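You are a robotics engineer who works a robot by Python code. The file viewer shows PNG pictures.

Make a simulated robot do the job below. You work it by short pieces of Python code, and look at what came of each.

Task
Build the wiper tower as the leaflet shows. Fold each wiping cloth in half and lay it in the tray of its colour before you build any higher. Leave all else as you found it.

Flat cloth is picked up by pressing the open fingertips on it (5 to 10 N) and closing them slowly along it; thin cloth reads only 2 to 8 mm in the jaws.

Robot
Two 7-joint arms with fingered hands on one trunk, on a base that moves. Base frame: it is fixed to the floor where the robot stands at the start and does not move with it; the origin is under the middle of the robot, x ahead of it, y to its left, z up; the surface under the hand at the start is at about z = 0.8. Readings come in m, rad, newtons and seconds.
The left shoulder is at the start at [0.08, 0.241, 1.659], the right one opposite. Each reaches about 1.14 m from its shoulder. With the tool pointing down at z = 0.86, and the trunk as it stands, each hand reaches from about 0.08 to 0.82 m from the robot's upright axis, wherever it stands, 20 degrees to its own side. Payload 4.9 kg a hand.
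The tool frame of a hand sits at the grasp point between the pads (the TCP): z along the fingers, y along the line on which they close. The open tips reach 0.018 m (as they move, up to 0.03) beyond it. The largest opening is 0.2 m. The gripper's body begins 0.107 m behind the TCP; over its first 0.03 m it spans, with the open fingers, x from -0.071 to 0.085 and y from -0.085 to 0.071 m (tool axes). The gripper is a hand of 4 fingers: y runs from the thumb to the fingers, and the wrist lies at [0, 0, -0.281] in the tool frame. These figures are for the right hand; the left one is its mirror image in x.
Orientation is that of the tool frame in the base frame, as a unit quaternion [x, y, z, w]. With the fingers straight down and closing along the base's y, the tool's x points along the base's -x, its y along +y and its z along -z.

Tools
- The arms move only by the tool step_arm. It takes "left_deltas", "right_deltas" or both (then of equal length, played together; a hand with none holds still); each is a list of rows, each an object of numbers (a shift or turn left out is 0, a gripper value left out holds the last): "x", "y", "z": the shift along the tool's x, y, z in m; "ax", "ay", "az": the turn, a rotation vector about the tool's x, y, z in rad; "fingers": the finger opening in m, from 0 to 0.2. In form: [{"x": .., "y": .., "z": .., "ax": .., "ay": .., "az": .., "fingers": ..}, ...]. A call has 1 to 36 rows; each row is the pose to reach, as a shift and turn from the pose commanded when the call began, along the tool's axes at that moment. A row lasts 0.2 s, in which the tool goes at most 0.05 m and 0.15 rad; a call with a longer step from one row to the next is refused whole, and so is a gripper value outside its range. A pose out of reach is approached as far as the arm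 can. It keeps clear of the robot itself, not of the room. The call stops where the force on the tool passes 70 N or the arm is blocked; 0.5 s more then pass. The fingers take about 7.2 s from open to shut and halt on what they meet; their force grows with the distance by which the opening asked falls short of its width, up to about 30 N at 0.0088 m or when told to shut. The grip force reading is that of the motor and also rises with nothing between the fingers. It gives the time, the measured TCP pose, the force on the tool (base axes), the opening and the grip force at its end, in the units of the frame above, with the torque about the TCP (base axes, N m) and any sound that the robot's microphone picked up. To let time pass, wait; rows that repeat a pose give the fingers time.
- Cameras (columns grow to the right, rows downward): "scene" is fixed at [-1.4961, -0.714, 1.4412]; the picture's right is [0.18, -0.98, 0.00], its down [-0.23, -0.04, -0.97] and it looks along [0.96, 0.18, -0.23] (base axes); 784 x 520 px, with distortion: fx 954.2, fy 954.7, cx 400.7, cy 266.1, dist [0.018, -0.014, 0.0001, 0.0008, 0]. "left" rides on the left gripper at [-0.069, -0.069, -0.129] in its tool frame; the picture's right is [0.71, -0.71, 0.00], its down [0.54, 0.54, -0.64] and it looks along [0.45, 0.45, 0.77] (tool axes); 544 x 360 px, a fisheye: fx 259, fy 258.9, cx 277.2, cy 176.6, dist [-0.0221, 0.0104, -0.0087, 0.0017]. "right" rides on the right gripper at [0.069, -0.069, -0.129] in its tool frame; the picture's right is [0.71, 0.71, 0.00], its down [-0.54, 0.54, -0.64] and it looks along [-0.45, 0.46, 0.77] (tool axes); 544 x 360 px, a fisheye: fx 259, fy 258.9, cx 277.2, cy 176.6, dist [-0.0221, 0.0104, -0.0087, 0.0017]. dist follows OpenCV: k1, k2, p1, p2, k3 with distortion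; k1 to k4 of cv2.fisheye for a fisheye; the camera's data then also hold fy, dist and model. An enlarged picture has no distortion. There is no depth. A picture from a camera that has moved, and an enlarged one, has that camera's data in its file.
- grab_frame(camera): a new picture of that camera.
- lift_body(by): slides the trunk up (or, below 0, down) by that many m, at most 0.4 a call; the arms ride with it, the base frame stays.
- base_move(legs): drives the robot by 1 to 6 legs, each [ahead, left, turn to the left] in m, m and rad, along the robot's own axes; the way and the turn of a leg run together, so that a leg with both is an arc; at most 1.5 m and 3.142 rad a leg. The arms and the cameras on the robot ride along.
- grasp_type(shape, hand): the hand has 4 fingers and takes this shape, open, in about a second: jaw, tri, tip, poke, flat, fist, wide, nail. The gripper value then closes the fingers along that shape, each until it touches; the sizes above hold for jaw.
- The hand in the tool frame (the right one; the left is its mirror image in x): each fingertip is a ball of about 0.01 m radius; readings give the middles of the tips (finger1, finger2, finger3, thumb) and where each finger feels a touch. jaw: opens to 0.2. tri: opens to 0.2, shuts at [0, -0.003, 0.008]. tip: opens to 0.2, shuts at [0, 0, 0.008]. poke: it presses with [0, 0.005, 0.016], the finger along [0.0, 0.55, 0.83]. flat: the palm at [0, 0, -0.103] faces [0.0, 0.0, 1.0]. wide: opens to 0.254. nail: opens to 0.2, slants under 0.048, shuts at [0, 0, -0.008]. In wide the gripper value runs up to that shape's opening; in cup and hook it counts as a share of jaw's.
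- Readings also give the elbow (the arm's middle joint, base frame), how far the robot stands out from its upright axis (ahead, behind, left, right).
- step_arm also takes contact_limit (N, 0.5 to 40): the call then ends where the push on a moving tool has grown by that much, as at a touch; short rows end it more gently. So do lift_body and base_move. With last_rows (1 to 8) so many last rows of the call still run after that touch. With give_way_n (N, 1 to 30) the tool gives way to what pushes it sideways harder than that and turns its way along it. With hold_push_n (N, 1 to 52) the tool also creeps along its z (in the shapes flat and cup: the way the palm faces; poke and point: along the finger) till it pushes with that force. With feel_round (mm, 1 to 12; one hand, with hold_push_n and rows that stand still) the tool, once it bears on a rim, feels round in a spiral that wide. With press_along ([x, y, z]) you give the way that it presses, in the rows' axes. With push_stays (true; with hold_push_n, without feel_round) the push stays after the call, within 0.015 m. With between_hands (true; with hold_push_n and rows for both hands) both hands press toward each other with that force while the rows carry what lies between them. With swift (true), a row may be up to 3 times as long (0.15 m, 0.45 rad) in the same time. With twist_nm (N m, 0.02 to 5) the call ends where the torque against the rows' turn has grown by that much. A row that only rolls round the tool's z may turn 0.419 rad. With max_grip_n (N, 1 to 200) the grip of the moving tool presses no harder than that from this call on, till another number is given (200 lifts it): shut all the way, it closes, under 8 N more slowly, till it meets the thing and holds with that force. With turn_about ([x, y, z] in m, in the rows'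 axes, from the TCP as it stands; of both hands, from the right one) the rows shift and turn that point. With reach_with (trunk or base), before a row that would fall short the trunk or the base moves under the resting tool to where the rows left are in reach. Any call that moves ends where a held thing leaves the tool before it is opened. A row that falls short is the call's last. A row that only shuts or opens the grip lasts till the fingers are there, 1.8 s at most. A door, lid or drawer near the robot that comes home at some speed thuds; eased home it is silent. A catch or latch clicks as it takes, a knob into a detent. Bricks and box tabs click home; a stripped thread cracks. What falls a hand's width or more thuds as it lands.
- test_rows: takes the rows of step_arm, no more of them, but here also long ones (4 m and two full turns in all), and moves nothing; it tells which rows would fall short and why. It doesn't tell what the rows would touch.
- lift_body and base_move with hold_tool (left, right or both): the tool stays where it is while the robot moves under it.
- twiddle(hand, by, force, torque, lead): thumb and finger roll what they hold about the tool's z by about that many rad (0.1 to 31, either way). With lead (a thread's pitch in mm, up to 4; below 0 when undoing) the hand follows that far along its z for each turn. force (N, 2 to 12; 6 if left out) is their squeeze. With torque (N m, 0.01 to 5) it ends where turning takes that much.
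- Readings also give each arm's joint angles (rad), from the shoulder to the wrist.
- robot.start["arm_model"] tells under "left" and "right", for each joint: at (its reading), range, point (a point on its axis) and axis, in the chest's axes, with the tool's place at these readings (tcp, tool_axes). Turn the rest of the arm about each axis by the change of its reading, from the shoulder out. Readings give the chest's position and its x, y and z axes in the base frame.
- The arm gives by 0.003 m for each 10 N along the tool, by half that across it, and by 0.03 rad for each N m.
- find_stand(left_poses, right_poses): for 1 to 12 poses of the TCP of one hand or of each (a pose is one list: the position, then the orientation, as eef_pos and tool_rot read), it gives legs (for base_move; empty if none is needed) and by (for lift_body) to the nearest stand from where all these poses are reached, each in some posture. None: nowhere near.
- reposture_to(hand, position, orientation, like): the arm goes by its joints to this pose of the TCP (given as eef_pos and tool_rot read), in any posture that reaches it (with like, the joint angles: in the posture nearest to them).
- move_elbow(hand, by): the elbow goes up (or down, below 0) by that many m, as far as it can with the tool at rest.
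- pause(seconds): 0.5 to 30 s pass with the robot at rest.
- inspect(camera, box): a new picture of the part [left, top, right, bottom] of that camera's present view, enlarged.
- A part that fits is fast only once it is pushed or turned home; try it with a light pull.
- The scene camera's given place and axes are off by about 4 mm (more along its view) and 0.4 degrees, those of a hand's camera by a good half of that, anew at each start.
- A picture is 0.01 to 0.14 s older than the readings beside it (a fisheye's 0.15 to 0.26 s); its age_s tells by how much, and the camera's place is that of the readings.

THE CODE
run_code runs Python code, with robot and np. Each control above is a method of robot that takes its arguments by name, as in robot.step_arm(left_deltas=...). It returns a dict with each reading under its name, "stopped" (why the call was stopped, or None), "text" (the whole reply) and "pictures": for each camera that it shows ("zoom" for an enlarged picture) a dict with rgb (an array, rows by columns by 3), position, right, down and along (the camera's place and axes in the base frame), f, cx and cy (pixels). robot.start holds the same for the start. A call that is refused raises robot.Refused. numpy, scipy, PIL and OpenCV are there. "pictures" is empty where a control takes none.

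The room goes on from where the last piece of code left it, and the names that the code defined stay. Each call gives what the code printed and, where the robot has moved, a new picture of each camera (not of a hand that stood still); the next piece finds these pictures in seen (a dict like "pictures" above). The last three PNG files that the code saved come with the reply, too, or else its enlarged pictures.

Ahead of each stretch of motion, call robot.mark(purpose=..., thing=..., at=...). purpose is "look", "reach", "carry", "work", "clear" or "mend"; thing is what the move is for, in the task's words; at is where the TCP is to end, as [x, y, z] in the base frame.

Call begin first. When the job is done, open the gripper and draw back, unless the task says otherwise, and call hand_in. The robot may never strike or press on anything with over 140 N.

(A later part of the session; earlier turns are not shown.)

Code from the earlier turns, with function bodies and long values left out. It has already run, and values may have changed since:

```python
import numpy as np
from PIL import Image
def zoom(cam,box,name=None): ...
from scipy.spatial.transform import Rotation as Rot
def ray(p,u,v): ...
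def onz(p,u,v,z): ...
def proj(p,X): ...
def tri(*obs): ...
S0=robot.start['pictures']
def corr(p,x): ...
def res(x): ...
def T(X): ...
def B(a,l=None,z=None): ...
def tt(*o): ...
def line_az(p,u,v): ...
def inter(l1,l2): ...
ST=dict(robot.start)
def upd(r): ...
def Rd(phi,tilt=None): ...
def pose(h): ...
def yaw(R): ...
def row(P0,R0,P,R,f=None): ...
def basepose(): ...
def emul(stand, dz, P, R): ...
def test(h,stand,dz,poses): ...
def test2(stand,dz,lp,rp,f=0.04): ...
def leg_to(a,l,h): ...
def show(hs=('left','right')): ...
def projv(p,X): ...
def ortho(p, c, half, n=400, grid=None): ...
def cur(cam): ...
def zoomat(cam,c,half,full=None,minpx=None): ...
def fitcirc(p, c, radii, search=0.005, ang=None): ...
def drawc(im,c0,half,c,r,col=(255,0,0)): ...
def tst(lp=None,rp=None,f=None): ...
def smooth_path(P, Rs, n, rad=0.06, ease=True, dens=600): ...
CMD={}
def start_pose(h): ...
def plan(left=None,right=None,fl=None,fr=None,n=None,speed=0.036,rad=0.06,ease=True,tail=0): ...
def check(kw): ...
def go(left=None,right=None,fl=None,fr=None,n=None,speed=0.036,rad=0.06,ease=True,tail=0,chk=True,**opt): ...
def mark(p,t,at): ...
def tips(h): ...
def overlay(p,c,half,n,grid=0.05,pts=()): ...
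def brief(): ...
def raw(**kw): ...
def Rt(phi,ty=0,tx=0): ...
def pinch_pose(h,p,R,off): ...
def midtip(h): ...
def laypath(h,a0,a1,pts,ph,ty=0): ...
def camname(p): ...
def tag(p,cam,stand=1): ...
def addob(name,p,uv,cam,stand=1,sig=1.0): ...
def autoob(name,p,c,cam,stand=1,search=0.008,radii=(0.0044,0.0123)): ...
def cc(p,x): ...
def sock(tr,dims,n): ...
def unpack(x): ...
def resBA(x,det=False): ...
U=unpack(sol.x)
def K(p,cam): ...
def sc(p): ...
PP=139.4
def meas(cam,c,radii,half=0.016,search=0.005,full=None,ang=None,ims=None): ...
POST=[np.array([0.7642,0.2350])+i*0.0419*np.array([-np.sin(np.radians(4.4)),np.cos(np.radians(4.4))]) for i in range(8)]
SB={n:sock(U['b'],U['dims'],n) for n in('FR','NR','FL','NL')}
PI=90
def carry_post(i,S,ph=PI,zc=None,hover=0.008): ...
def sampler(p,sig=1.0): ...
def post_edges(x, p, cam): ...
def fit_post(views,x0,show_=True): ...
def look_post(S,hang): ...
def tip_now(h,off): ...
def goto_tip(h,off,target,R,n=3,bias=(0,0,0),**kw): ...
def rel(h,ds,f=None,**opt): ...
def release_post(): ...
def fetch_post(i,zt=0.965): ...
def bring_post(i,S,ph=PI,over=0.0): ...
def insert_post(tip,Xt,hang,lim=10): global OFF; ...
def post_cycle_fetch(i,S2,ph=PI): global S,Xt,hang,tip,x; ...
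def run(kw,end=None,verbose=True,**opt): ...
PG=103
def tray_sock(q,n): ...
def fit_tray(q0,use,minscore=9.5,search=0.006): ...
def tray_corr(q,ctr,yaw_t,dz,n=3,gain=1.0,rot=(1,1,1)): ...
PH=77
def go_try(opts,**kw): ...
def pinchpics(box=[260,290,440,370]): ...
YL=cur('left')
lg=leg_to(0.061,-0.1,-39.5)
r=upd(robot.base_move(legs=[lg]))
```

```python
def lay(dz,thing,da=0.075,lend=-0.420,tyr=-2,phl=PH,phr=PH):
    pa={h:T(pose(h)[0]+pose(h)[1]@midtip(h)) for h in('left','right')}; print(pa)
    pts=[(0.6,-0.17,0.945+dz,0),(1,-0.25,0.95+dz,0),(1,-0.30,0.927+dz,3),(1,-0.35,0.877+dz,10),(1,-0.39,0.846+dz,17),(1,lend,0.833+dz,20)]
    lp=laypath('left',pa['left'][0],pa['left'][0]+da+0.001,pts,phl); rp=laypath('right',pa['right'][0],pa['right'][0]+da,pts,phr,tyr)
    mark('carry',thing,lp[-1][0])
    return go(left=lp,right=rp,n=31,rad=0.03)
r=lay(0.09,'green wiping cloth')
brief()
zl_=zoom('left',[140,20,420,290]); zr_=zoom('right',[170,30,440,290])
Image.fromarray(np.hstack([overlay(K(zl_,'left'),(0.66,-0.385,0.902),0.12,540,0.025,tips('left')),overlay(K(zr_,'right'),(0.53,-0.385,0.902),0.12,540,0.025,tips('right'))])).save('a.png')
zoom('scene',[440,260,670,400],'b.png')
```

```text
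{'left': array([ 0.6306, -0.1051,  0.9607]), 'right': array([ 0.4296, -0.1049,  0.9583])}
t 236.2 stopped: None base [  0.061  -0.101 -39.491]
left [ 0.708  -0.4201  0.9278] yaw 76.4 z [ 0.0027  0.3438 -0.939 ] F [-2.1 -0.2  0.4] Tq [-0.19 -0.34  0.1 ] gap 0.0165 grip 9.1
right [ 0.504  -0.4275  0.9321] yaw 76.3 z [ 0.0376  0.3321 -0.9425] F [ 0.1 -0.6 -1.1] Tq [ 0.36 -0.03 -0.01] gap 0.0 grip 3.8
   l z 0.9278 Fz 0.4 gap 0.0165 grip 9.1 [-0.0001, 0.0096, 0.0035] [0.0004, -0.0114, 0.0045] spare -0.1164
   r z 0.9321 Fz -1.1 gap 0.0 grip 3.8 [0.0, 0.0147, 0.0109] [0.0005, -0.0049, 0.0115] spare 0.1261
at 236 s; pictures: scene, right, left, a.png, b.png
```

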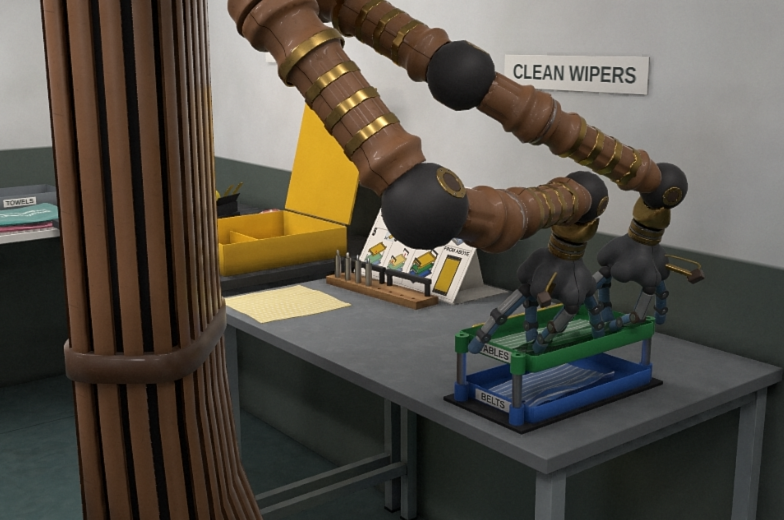

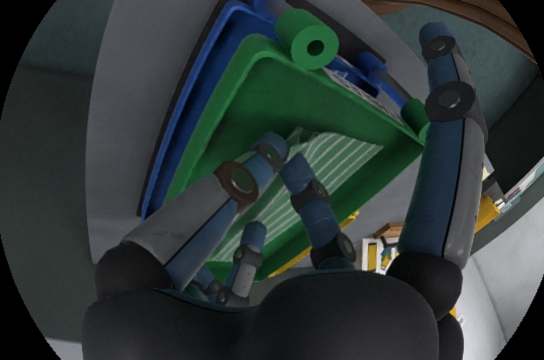

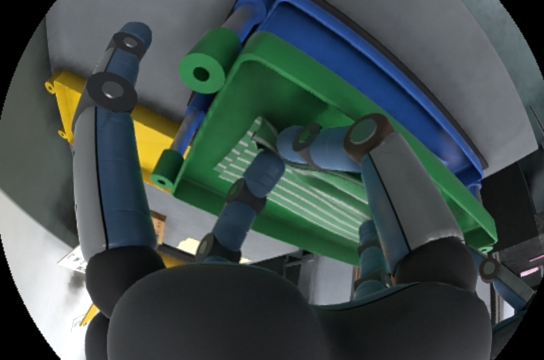

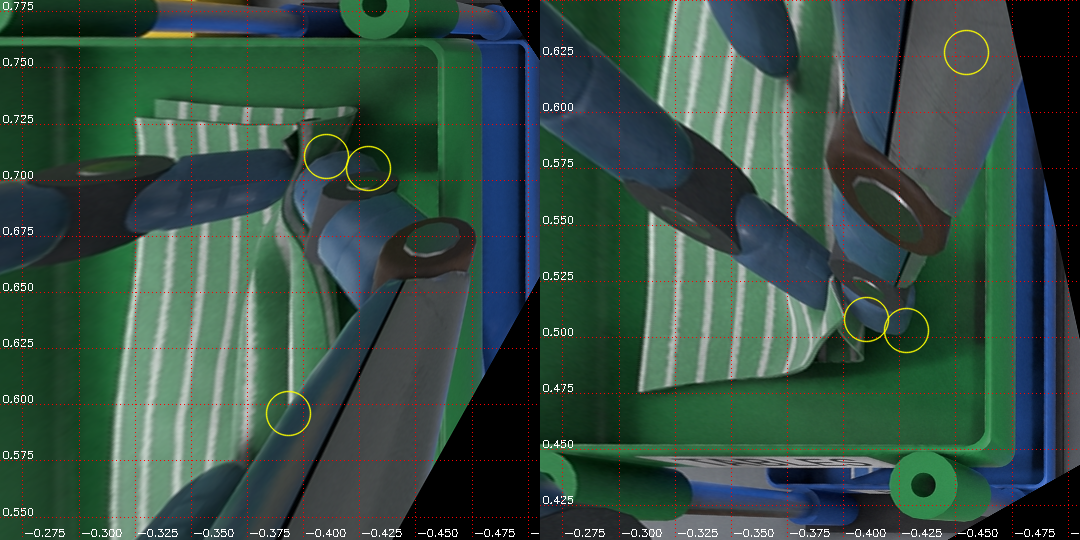

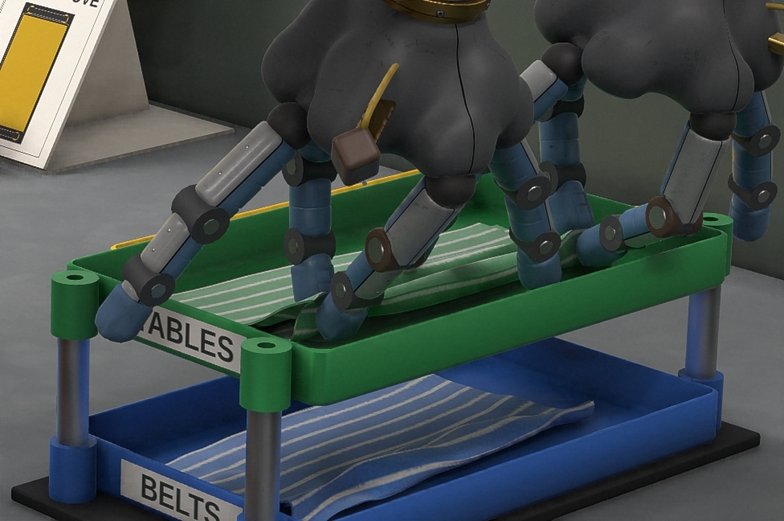

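```python
def unlay(thing,zr):
    Pl,Rl=pose('left');Pr,Rr=pose('right'); pl_=T(Pl); pr_=T(Pr)
    mark('clear',thing,pl_+[0,0,0.1])
    dl=zr+0.013-pl_[2]; dr=zr+0.016-pr_[2]
    r=go(left=[(pl_+[0,0,dl],Rl)],right=[(pr_+[0,0.002,dr],Rr)],fl=lambda i,n:[0.02,0.03,0.04,0.042,0.042][i],fr=lambda i,n:[0.015,0.03,0.04,0.042,0.042][i],n=5,max_grip_n=200)
    zoom('scene',[440,260-(zr-0.925)*480,670,400-(zr-0.925)*480],'b.png')
    r=go(left=[(pl_+[0,-0.006,0.045],Rl),(pl_+[0.0,0.0,0.11],Rd(PH))],right=[(pr_+[0,-0.004,0.045],Rr),(pr_+[-0.02,-0.02,0.11],Rd(PH))],n=9)
    zl_=zoom('left',[170,0,420,250]); zr_=zoom('right',[170,20,420,280])
    Image.fromarray(np.hstack([overlay(K(zl_,'left'),(0.6,-0.385,zr-0.022),0.18,540,0.05),overlay(K(zr_,'right'),(0.6,-0.385,zr-0.022),0.18,540,0.05)])).save('a.png')
    zoom('scene',[440,280-(zr-0.925)*480,670,400-(zr-0.925)*480],'c.png')
unlay('green wiping cloth',0.925)
```

```text
t 237.6 stopped: None base [  0.061  -0.101 -39.491]
left [ 0.7076 -0.4196  0.9385] yaw 76.5 z [ 0.0046  0.3443 -0.9389] F [-0.6 -0.1 -1.5] Tq [ 0.05 -0.19  0.05] gap 0.0422 grip 0.1
right [ 0.5036 -0.4252  0.9415] yaw 76.3 z [ 0.0395  0.3325 -0.9423] F [-0.8 -1.2 -1.1] Tq [ 0.44 -0.26 -0.02] gap 0.0428 grip 0.1
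t 239.9 stopped: None base [  0.061  -0.101 -39.491]
left [ 0.7077 -0.4199  1.0382] yaw 77.0 z [ 0.0049  0.0053 -1.    ] F [-0.9  0.9  0.4] Tq [-0.26 -0.29  0.12] gap 0.0422 grip 0.1
right [ 0.4833 -0.4474  1.0427] yaw 77.1 z [-0.0005  0.0019 -1.    ] F [ 1.1  0.1 -0.9] Tq [ 0.07  0.15 -0.01] gap 0.0435 grip 0.1
at 240 s; pictures: scene, right, left, b.png, a.png, c.png
```

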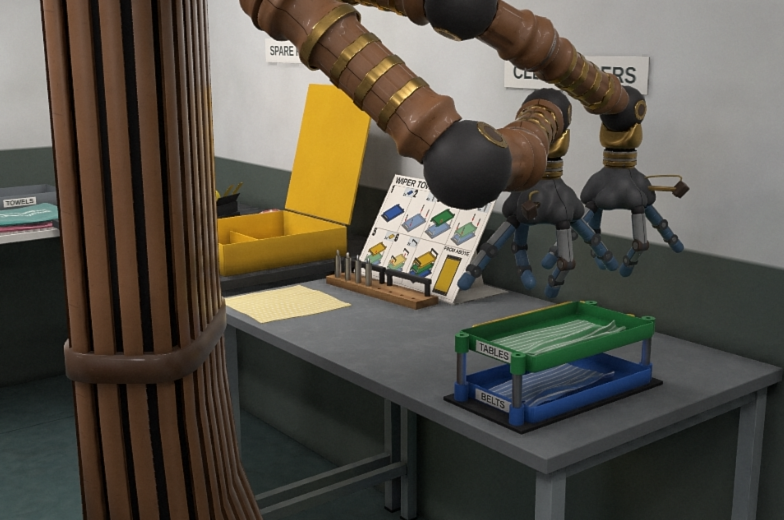

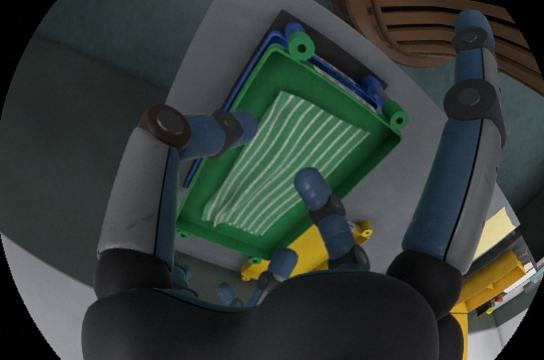

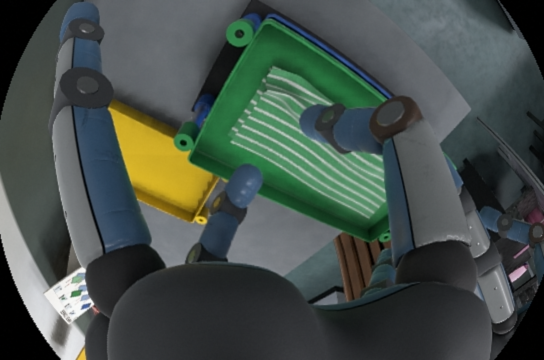

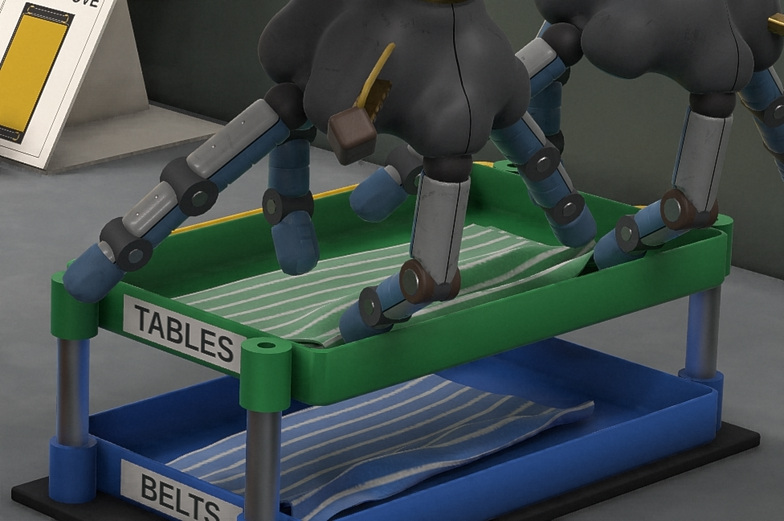

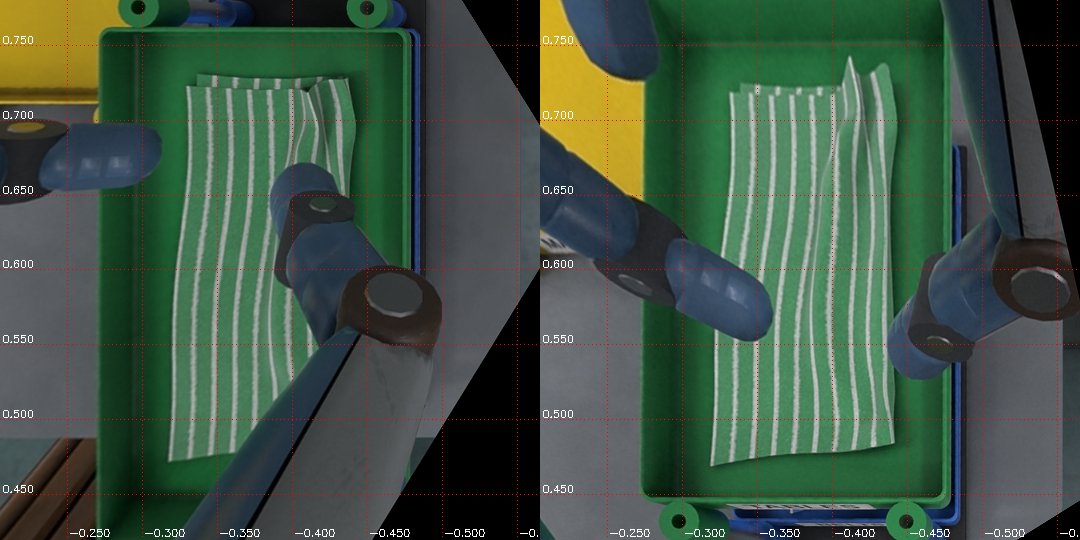

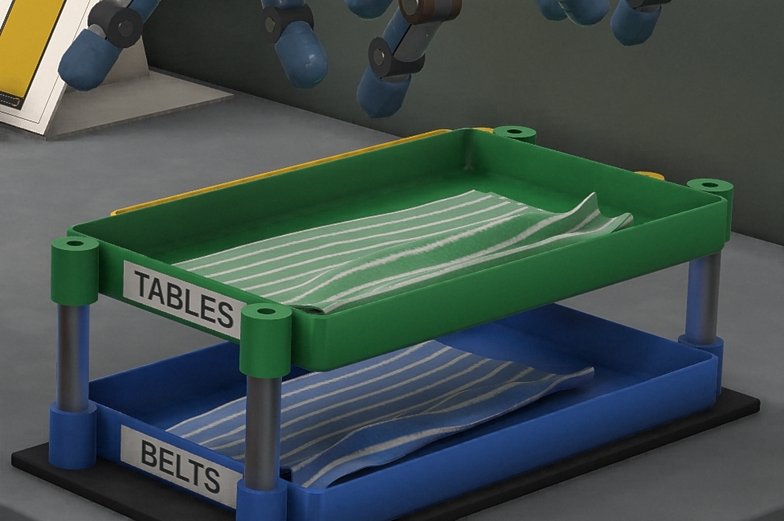

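```python
q=fit_tray(np.array([0.6022,-0.3836,0.925,0,0,0]),[('scene','NL'),('scene','NR'),('scene','FR'),('scene','FL'),('left','FL'),('left','FR'),('right','NL'),('right','NR')],search=0.004)
SG={n:tray_sock(q,n) for n in SB}; print(SG)
i=4
mark('reach','post',(*POST[i],0.874))
r=upd(robot.grasp_type(shape='jaw',hand='left'))
r=go(left=[((0.70,-0.3,1.04),Rd(82)),((0.72,0.30,0.985),Rd(PP-6)),((*POST[i],0.96),Rd(PP)),((*POST[i],0.92),Rd(PP))],right=[((0.40,-0.53,1.10),Rd(68)),((0.27,-0.66,1.19),Rd(52))],fl=0.03,n=30)
pl=cur('left'); ims=[]
zp=zoomat('left',np.array([*POST[i],0.8775]),0.016,K(pl,'left'))
im=ortho(K(zp,'left'),np.array([*POST[i],0.8772]),0.016,300); drawc(im,POST[i],0.016,POST[i],0.008); Image.fromarray(im).save('b.png')
```

```text
resid [0.2 0.1 0.  0.  0.2 0.2 0.5 0.5] [('scene', 'NL'), ('scene', 'NR'), ('scene', 'FR'), ('scene', 'FL'), ('left', 'FL'), ('left', 'FR'), ('right', 'NL'), ('right', 'NR')]
tray [ 0.6017 -0.3839  0.9251] rot deg [ 0.01 -0.   -0.11]
{'FR': array([ 0.7736, -0.4542,  0.9251]), 'NR': array([ 0.4296, -0.4535,  0.9251]), 'FL': array([ 0.7739, -0.3142,  0.9252]), 'NL': array([ 0.4299, -0.3136,  0.9252])}
t 248.0 stopped: None base [  0.061  -0.101 -39.491]
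left [0.7516 0.4021 0.9201] yaw 139.3 z [ 0.0014  0.0014 -1.    ] F [0.  0.1 0.5] Tq [-0.11 -0.06  0.05] gap 0.0302 grip 0.1
right [ 0.2697 -0.6603  1.1892] yaw 52.2 z [ 0.0021 -0.0019 -1.    ] F [ 1.1 -0.1 -1.7] Tq [ 0.1   0.1  -0.01] gap 0.0435 grip 0.1
at 248 s; pictures: scene, right, left, a.png, b.png
```

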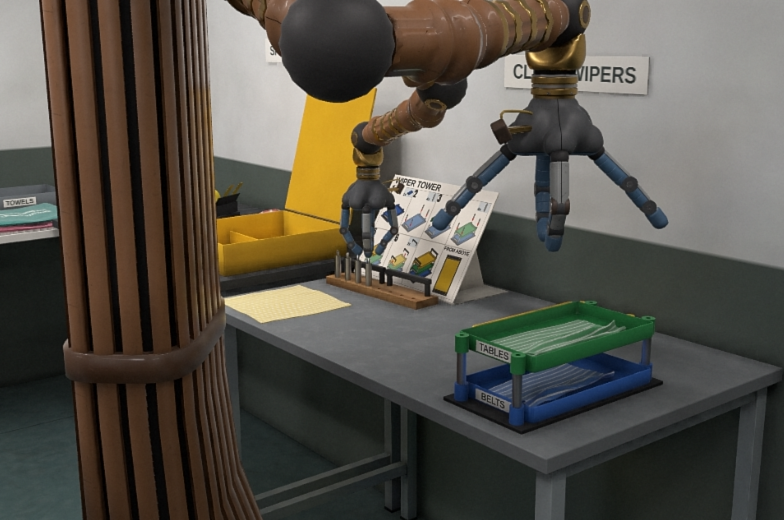

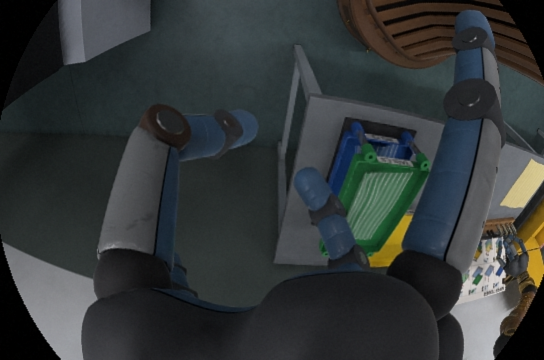

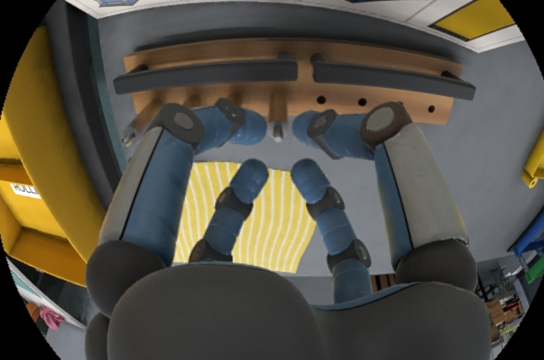

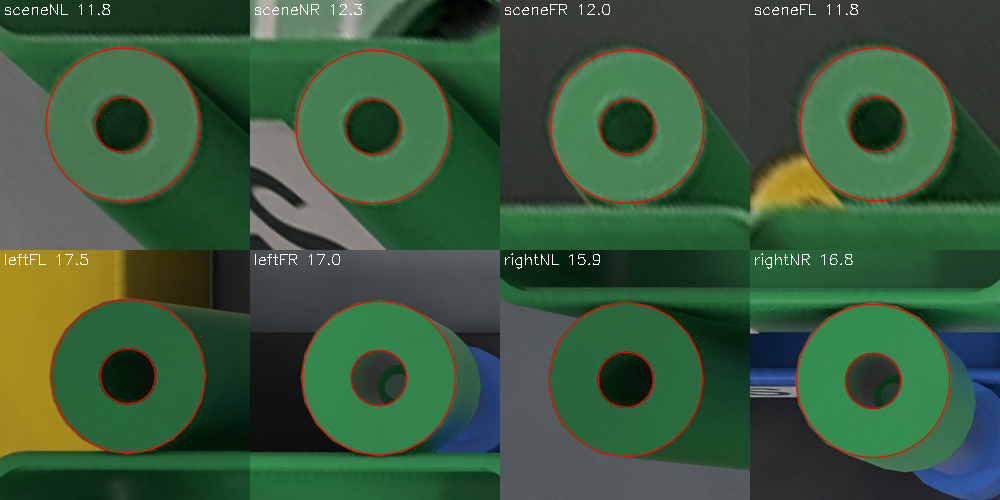

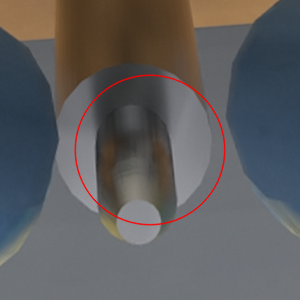

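```python
ZH1=zoom('left',[300,30,490,130]); ZH2=zoom('left',[100,35,310,125])
Image.fromarray(np.hstack([ortho(K(ZH2,'left'),(0.79,0.47,0.862),(0.035,0.1),200,0.02),ortho(K(ZH1,'left'),(0.80,0.30,0.862),(0.035,0.1),200,0.02)])).save('b.png')
for j in range(4,8): POST[j]=POST[j]+[0.0008,0.0014]
r=go(left=[((*POST[4],0.874),Rd(PP))],n=5)
mark('work','post',(*POST[4],0.874))
r=run(dict(left_deltas=[dict(fingers=0.0)]*2),dict(left=CMD['left']))
S=SG['FR']; r,hang=bring_post(4,S)
x,tip,Xt=look_post(S,hang); print('offset',tip-Xt)
```

```text
t 249.4 stopped: None base [  0.061  -0.101 -39.491]
left [0.7518 0.404  0.8732] yaw 139.3 z [ 0.  0. -1.] F [0.6 1.  0.5] Tq [-0.27  0.06  0.1 ] gap 0.0302 grip 0.1
t 251.0 stopped: None base [  0.061  -0.101 -39.491]
left [0.7516 0.4037 0.8732] yaw 139.3 z [ 0.  0. -1.] F [-0.1  0.   0.9] Tq [-0.16 -0.02  0.09] gap 0.0118 grip 21.3
t 259.5 stopped: None base [  0.061  -0.101 -39.491]
left [ 0.7737 -0.4533  1.0017] yaw 90.0 z [ 0.0014 -0.0037 -1.    ] F [-1.  -1.1 -0.3] Tq [ 0.27 -0.32  0.13] gap 0.0116 grip 20.9
post [ 0.7754 -0.4527  1.0056 -0.0327  0.0067] tilt deg [-1.9  0.4] tip [ 0.7778 -0.4532  0.9319] [np.float64(9.16), np.float64(9.16), np.float64(9.16), np.float64(9.16), np.float64(9.16), np.float64(9.16)]
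socket left [ 0.7743 -0.4535  0.9251] 11.2 scene [ 0.7737 -0.454   0.9251] 11.9 tri [ 0.7743 -0.4535  0.9249] 0.0001
offset [0.0036 0.0003 0.007 ]
at 260 s; pictures: scene, left, b.png, a.png
```

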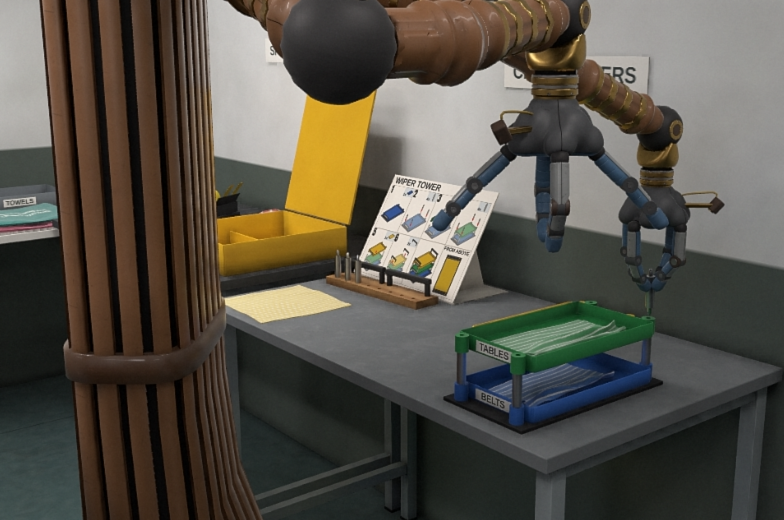

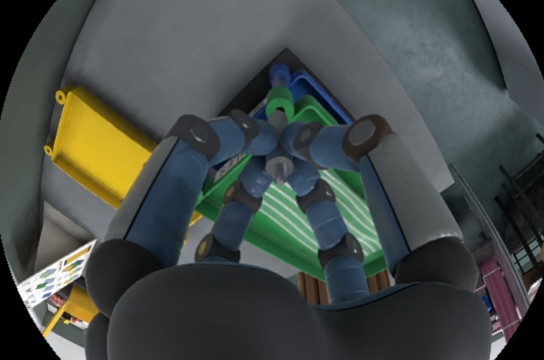

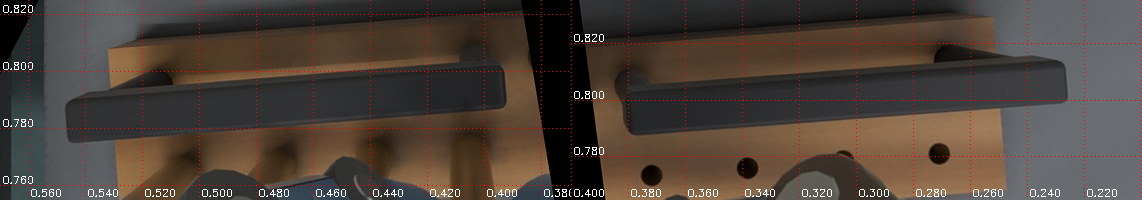

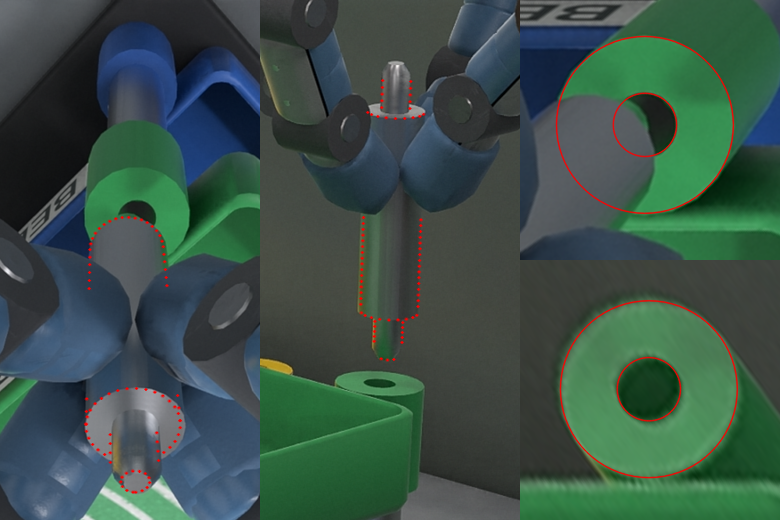

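```python
def align_post(x,tip,Xt,gap=0.004):
    P0,R0=start_pose('left'); Pm,Rm=pose('left')
    ax=np.array([x[3],x[4],1.]); ax/=np.linalg.norm(ax); w=np.cross(ax,[0,0,1.]); Q=Rot.from_rotvec(B(w)).as_matrix()
    tgt=B(Xt+[0,0,gap]); P1=P0+(tgt+Q@(Pm-B(tip))-Pm)
    return go(left=[(T(P1),Q@R0)],n=3)
r=align_post(x,tip,Xt)
x,tip,Xt=look_post(S,hang); print('offset',tip-Xt)
```

```text
t 260.6 stopped: None base [  0.061  -0.101 -39.491]
left [ 0.7731 -0.454   0.9987] yaw 90.1 z [-0.0344  0.0063 -0.9994] F [-0.5  0.2  0.9] Tq [-0.04 -0.18  0.14] gap 0.0116 grip 21.0
post [ 0.775  -0.4537  1.0026  0.0038 -0.0024] tilt deg [ 0.2 -0.1] tip [ 0.7748 -0.4535  0.9288] [np.float64(9.13), np.float64(9.13), np.float64(9.13), np.float64(9.13), np.float64(9.13), np.float64(9.12)]
socket left [ 0.7745 -0.4538  0.9251] 11.6 scene [ 0.7737 -0.4541  0.9251] 11.7 tri [ 0.7744 -0.4537  0.9248] 0.0001
offset [0.0004 0.0001 0.004 ]
at 261 s; pictures: scene, left, a.png
```

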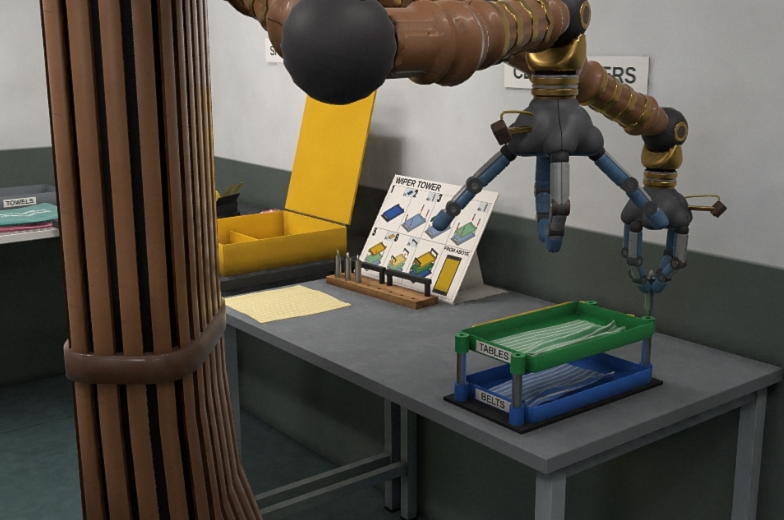

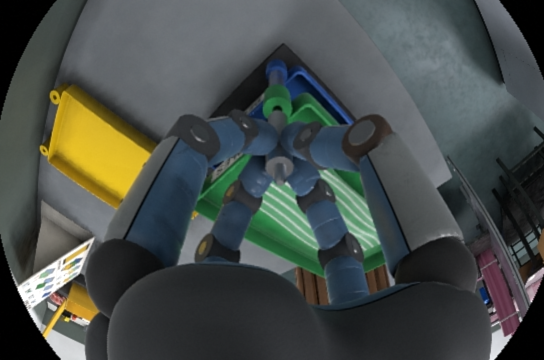

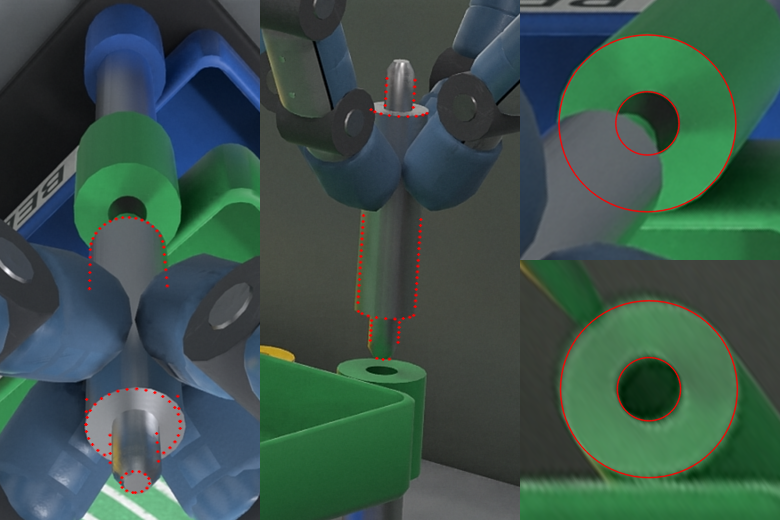

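```python
def post_cycle_fetch(i,S2,ph=PI):
    global hang,x,tip,Xt,S
    r=release_post(); r=fetch_post(i)
    if r is None or r['stopped'] or ST['left_grasp_force']<12: print('FETCH PROBLEM'); return
    S=S2; r,hang=bring_post(i,S,ph)
    if r is None or r['stopped']: print('CARRY PROBLEM'); return
    x,tip,Xt=look_post(S,hang); print('offset',tip-Xt)
if insert_post(tip,Xt,hang): post_cycle_fetch(5,SG['NR'])
```

```text
t 262.5 stopped: None base [  0.061  -0.101 -39.491]
left [ 0.7723 -0.4546  0.9803] yaw 89.9 z [-0.0325  0.007  -0.9994] F [-1.1  1.1  6. ] Tq [-0.17 -0.28  0.13] gap 0.0118 grip 29.9
pin depth [-0.0003 -0.0004 -0.0144]
t 271.5 stopped: None base [  0.061  -0.101 -39.491]
left [0.7491 0.4456 0.8732] yaw 139.3 z [ 0.0014  0.0014 -1.    ] F [-0.4 -0.3  0.1] Tq [-0.12 -0.12  0.1 ] gap 0.0302 grip 0.0
t 273.0 stopped: None base [  0.061  -0.101 -39.491]
left [0.7486 0.4455 0.8731] yaw 139.3 z [-0.0014  0.0014 -1.    ] F [-0.4  1.   0.8] Tq [-0.42 -0.1   0.13] gap 0.0123 grip 20.8
t 282.0 stopped: None base [  0.061  -0.101 -39.491]
left [ 0.4297 -0.4535  1.0006] yaw 90.2 z [ 0.0059 -0.0042 -1.    ] F [-1.1 -0.4  0.1] Tq [ 0.05 -0.33  0.06] gap 0.0125 grip 29.7
post [ 0.4315 -0.4523  1.0058 -0.0056  0.0043] tilt deg [-0.3  0.2] tip [ 0.4319 -0.4526  0.932 ] [np.float64(10.69), np.float64(10.69), np.float64(10.69), np.float64(10.69), np.float64(10.69), np.float64(10.69)]
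socket left [ 0.4303 -0.452   0.9251] 10.9 scene [ 0.4295 -0.4536  0.9251] 11.7 tri [ 0.4305 -0.4522  0.9247] 0.0004
offset [ 0.0015 -0.0004  0.0073]
at 282 s; pictures: scene, left, a.png
```

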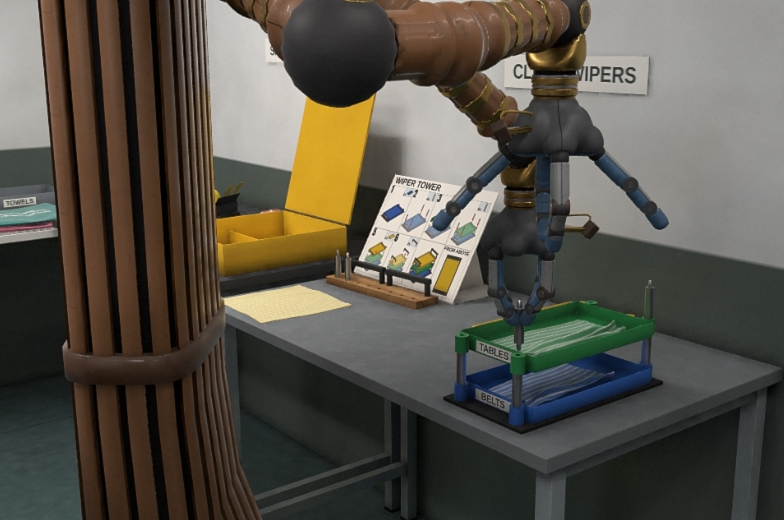

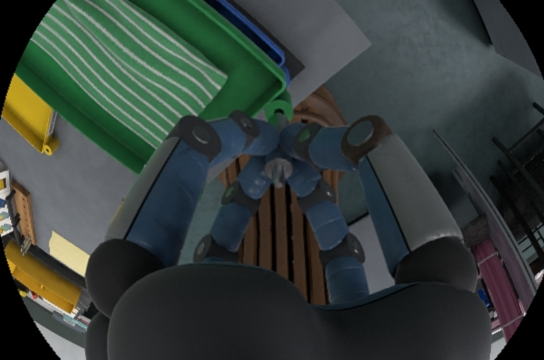

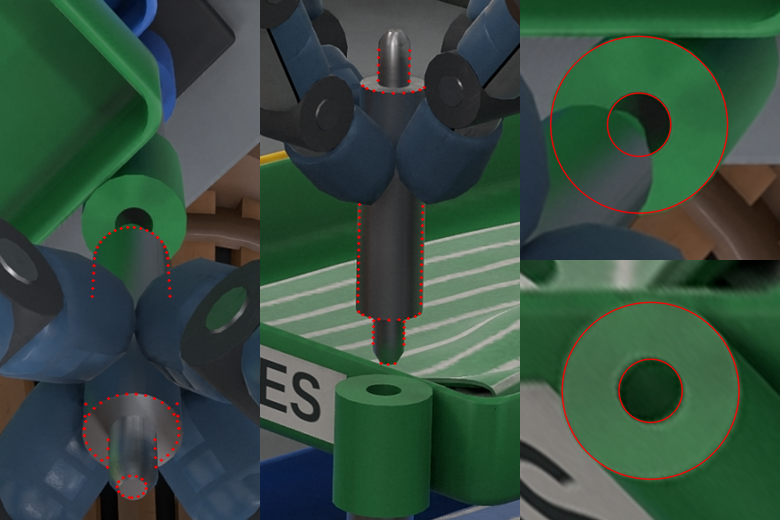

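```python
if insert_post(tip,Xt,hang): post_cycle_fetch(6,SG['FL'])
```

```text
t 283.9 stopped: None base [  0.061  -0.101 -39.491]
left [ 0.4284 -0.4536  0.979 ] yaw 90.2 z [ 0.0059 -0.0042 -1.    ] F [-0.7 -0.2  6.2] Tq [ 0.01 -0.19  0.19] gap 0.0125 grip 29.6
pin depth [ 0.0001 -0.0005 -0.0143]
t 293.8 stopped: None base [  0.061  -0.101 -39.491]
left [0.7458 0.4873 0.8727] yaw 139.2 z [ 0.     -0.0028 -1.    ] F [-0.4  0.2  0.5] Tq [-0.14 -0.05  0.15] gap 0.0306 grip 0.0
t 295.2 stopped: None base [  0.061  -0.101 -39.491]
left [0.7453 0.4872 0.8725] yaw 139.2 z [ 0.     -0.0028 -1.    ] F [-0.9  0.6  0.9] Tq [-0.23 -0.08  0.15] gap 0.0123 grip 30.2
t 303.1 stopped: None base [  0.061  -0.101 -39.491]
left [ 0.7742 -0.3138  1.0003] yaw 90.4 z [ 0.0077 -0.0035 -1.    ] F [-1.5  0.2 -0.3] Tq [-0.33 -0.2   0.2 ] gap 0.0123 grip 30.2
post [ 0.7771 -0.3137  1.0059  0.005  -0.0006] tilt deg [ 0.3 -0. ] tip [ 0.7767 -0.3136  0.9321] [np.float64(8.48), np.float64(8.48), np.float64(8.48), np.float64(8.48), np.float64(8.47), np.float64(8.47)]
socket left [ 0.7759 -0.3139  0.9252] 12.3 scene [ 0.7737 -0.3144  0.9252] 11.6 tri [ 0.7754 -0.3133  0.9244] 0.0004
offset [ 0.0013 -0.0003  0.0077]
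at 303 s; pictures: scene, left, a.png
```

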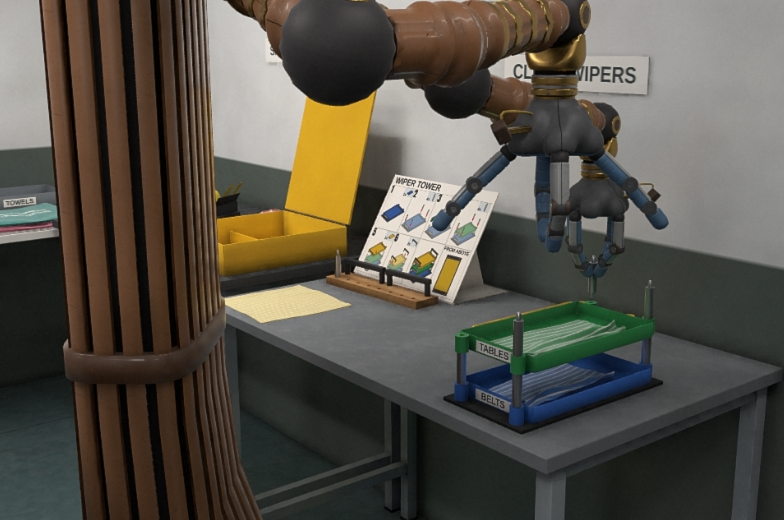

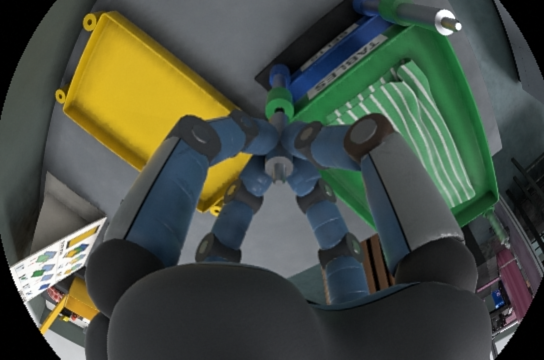

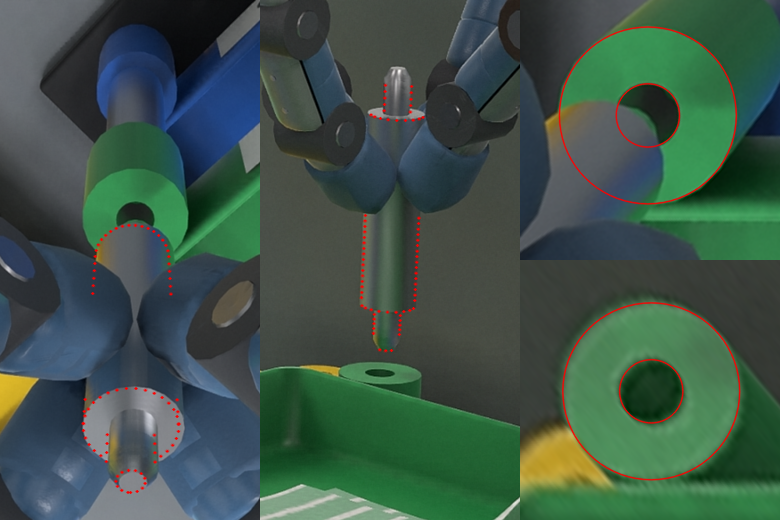

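```python
pl=cur('left'); YM={}
for n in('FL','FR','NL'):
    X,s,z=meas('left',sock(U['y'],U['dims'],n),[0.0044,0.0123],half=0.025,search=0.009,full=pl); YM[n]=X; print(n,X,round(s,1),sock(U['y'],U['dims'],n))
if insert_post(tip,Xt,hang): post_cycle_fetch(7,SG['NL'])
```

```text
FL [ 1.0288 -0.0732  0.827 ] 16.0 [ 1.0285 -0.0725  0.827 ]
FR [ 1.0284 -0.2128  0.827 ] 18.3 [ 1.0284 -0.2125  0.827 ]
NL [ 0.6858 -0.0721  0.827 ] 17.0 [ 0.6844 -0.0723  0.827 ]
t 305.1 stopped: None base [  0.061  -0.101 -39.491]
left [ 0.773  -0.3131  0.9787] yaw 90.4 z [ 0.0096 -0.0028 -1.    ] F [ 0.1 -1.3  5.6] Tq [ 0.01 -0.06  0.24] gap 0.0123 grip 29.5
pin depth [ 0.0002  0.0004 -0.0139]
t 313.7 stopped: None base [  0.061  -0.101 -39.491]
left [0.7421 0.529  0.8729] yaw 139.4 z [ 0.0014  0.0014 -1.    ] F [-1.1 -0.1  0.8] Tq [-0.06 -0.36  0.04] gap 0.0302 grip 0.1
t 315.3 stopped: None base [  0.061  -0.101 -39.491]
left [0.7418 0.529  0.8727] yaw 139.4 z [ 0.0014  0.0014 -1.    ] F [-0.5 -0.3  1. ] Tq [-0.01 -0.2   0.04] gap 0.0125 grip 29.7
t 323.7 stopped: None base [  0.061  -0.101 -39.491]
left [ 0.4295 -0.3136  1.0003] yaw 90.0 z [ 0.0021 -0.0056 -1.    ] F [-1.2 -0.3  0.3] Tq [ 0.02 -0.25  0.08] gap 0.0127 grip 30.1
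post [ 0.4307 -0.313   1.0058 -0.0078  0.0227] tilt deg [-0.4  1.3] tip [ 0.4313 -0.3147  0.932 ] [np.float64(9.98), np.float64(9.98), np.float64(9.98), np.float64(9.98), np.float64(9.98), np.float64(8.74)]
socket left [ 0.4316 -0.3113  0.9252] 11.4 scene [ 0.4298 -0.3137  0.9252] 11.7 tri [ 0.4316 -0.3113  0.9243] 0.0003
offset [-0.0003 -0.0034  0.0077]
at 324 s; pictures: scene, left, a.png
```

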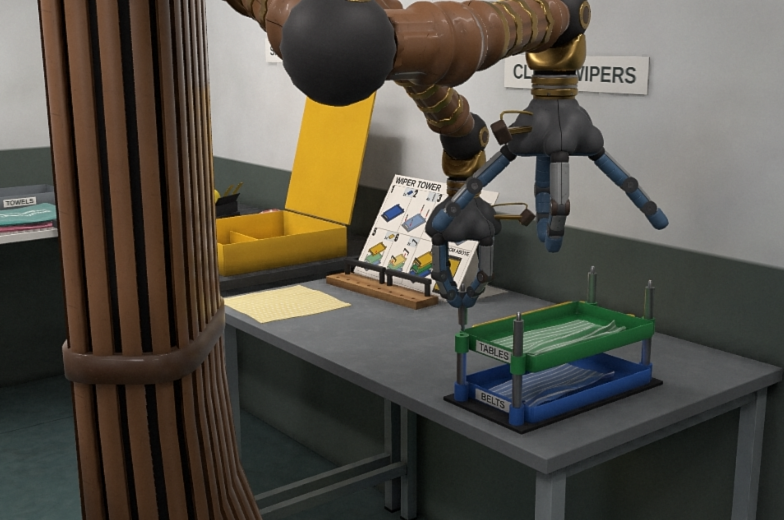

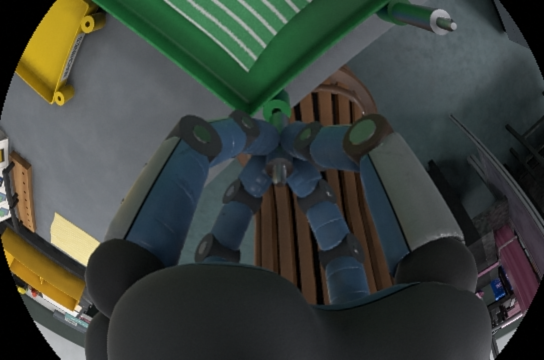

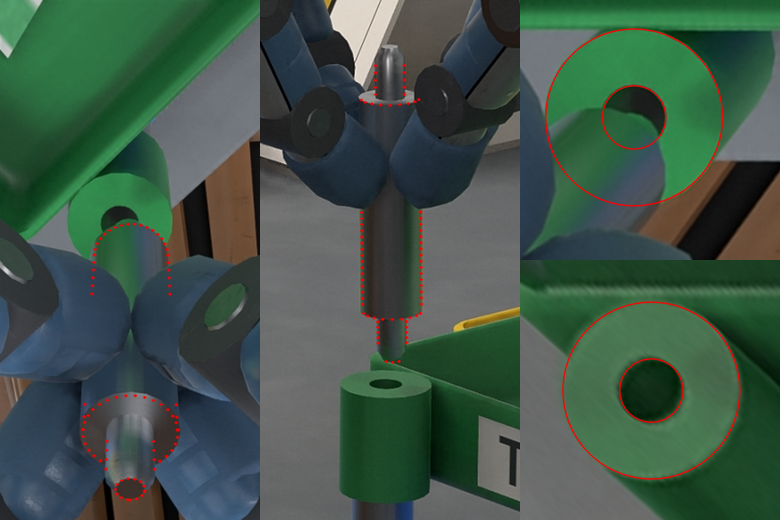

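```python
r=align_post(x,tip,Xt)
x,tip,Xt=look_post(S,hang); print('offset',tip-Xt)
if np.linalg.norm((tip-Xt)[:2])<0.002 and np.abs(x[3:]).max()<0.018:
    ok=insert_post(tip,Xt,hang)
    if ok: r=release_post()
```

```text
t 324.8 stopped: None base [  0.061  -0.101 -39.491]
left [ 0.4302 -0.3109  0.9966] yaw 90.1 z [-0.004   0.022  -0.9998] F [-0.  -0.1 -0.6] Tq [-0.01  0.02  0.21] gap 0.0127 grip 29.6
post [ 0.4314 -0.3106  1.0021 -0.0018 -0.0059] tilt deg [-0.1 -0.3] tip [ 0.4316 -0.3102  0.9283] [np.float64(9.75), np.float64(9.75), np.float64(9.75), np.float64(9.74), np.float64(9.74), np.float64(9.74)]
socket left [ 0.4305 -0.3132  0.9252] 11.1 scene [ 0.4298 -0.3137  0.9252] 11.1 tri [ 0.4304 -0.3131  0.9249] 0.0
offset [0.0012 0.0029 0.0034]
at 325 s; pictures: scene, left, a.png
```

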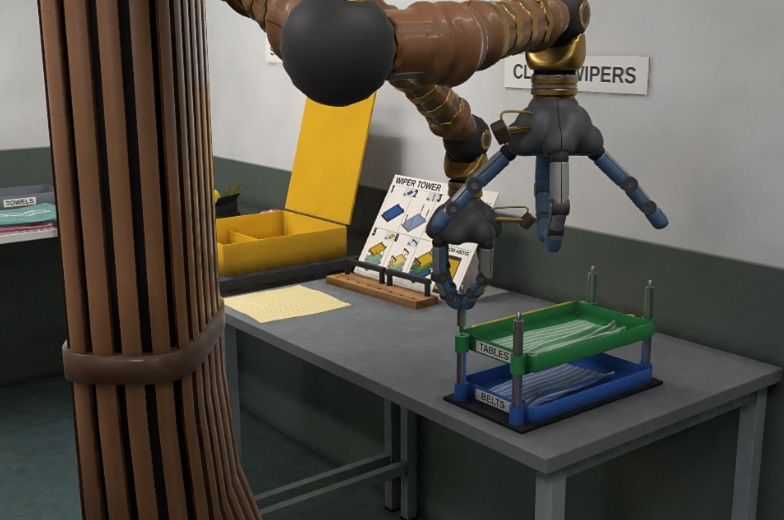

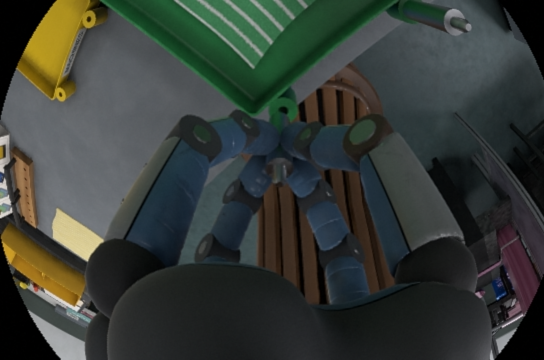

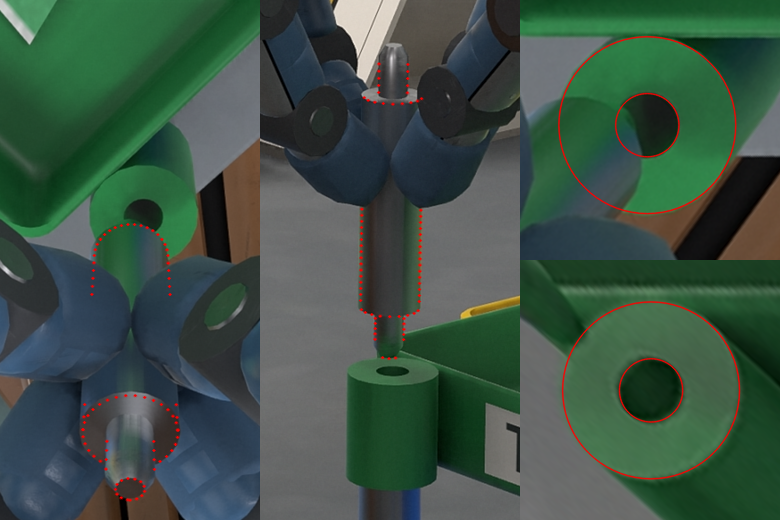

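```python
ok=insert_post(tip,Xt,hang)
if ok: r=release_post()
zoom('scene',[440,255,670,400],'b.png')
```

```text
stopped in row 7 (left hand): the force on the tool changed by as much as was asked; the commanded pose now lies on the row's line, as far along as the tool got
t 327.0 stopped: stopped in row 7 (left hand): the force on the tool changed by as much as was asked; the commanded pose now lies on the row's line, as far along as the tool got base [  0.061  -0.101 -39.491]
left [ 0.4299 -0.3142  0.9791] yaw 90.1 z [-0.004   0.022  -0.9998] F [-1.3  0.   2.4] Tq [-0.02 -0.23  0.17] gap 0.0127 grip 29.9
pin depth [ 0.0009 -0.0004 -0.0141]
at 329 s; pictures: scene, left, b.png
```

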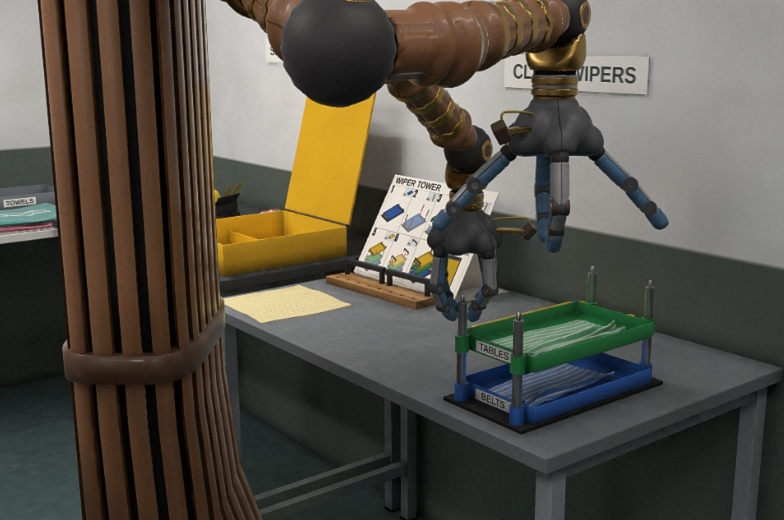

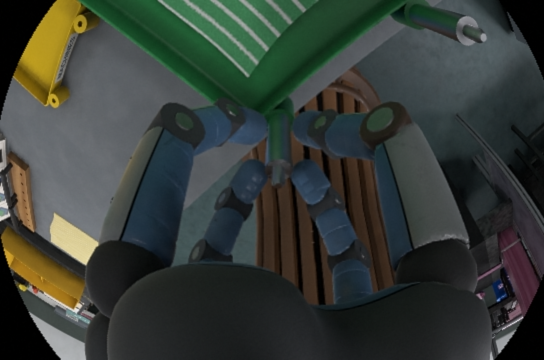

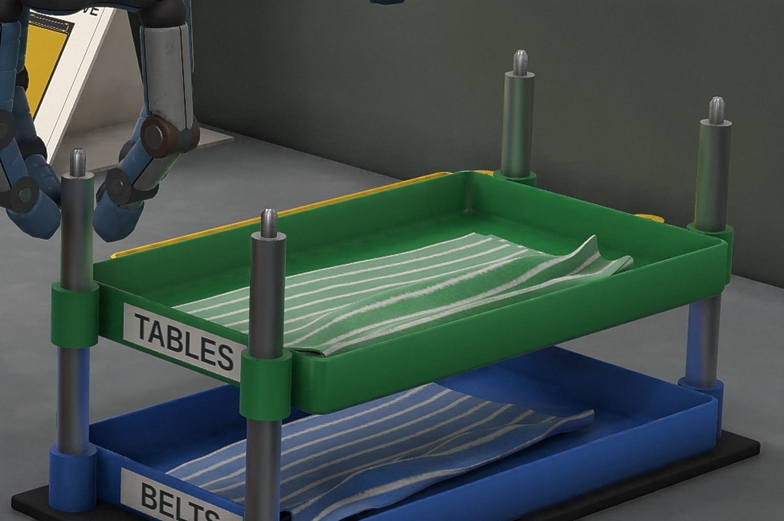

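```python
Y=np.array([0.8565,-0.1425])
P,R=start_pose('left'); p=T(P)
mark('reach','yellow tray',(*Y,0.825))
r=go(left=[((p[0],p[1],1.055),R),((0.83,-0.125,1.045),Rd(PG-1)),((*Y,0.98),Rd(PG)),((*Y,0.89),Rd(PG))],fl=lambda i,n:0.032 if i<3 else 0.198,rad=0.04)
r=upd(robot.grasp_type(shape='tip',hand='left')); show(['left']); print(ST['left_fingertips'])
pl=cur('left')
Image.fromarray(overlay(K(pl,'left'),(0.856,-0.14,0.827),0.2,600,0.05,tips('left'))).save('a.png')
```

```text
t 333.5 stopped: None base [  0.061  -0.101 -39.491]
left [ 0.856  -0.1425  0.8882] yaw 102.7 z [-0.0036  0.0071 -1.    ] F [ 0.4 -0.   0.7] Tq [-0.02 -0.06  0.05] gap 0.1978 grip 0.1
t 334.4 stopped: None base [  0.061  -0.101 -39.491]
left [ 0.8562 -0.1425  0.8885] yaw 102.7 z [-0.0009  0.0063 -1.    ] F [ 0.6 -0.1  0.5] Tq [ 0.01 -0.02  0.05] gap 0.1991 grip 0.0
[[-0.1435, -0.0001, -0.0121], [-0.0002, 0.1096, 0.0077], [0.1433, 0.0004, -0.0095], [-0.0003, -0.1104, 0.008]]
at 334 s; pictures: scene, left, a.png
```

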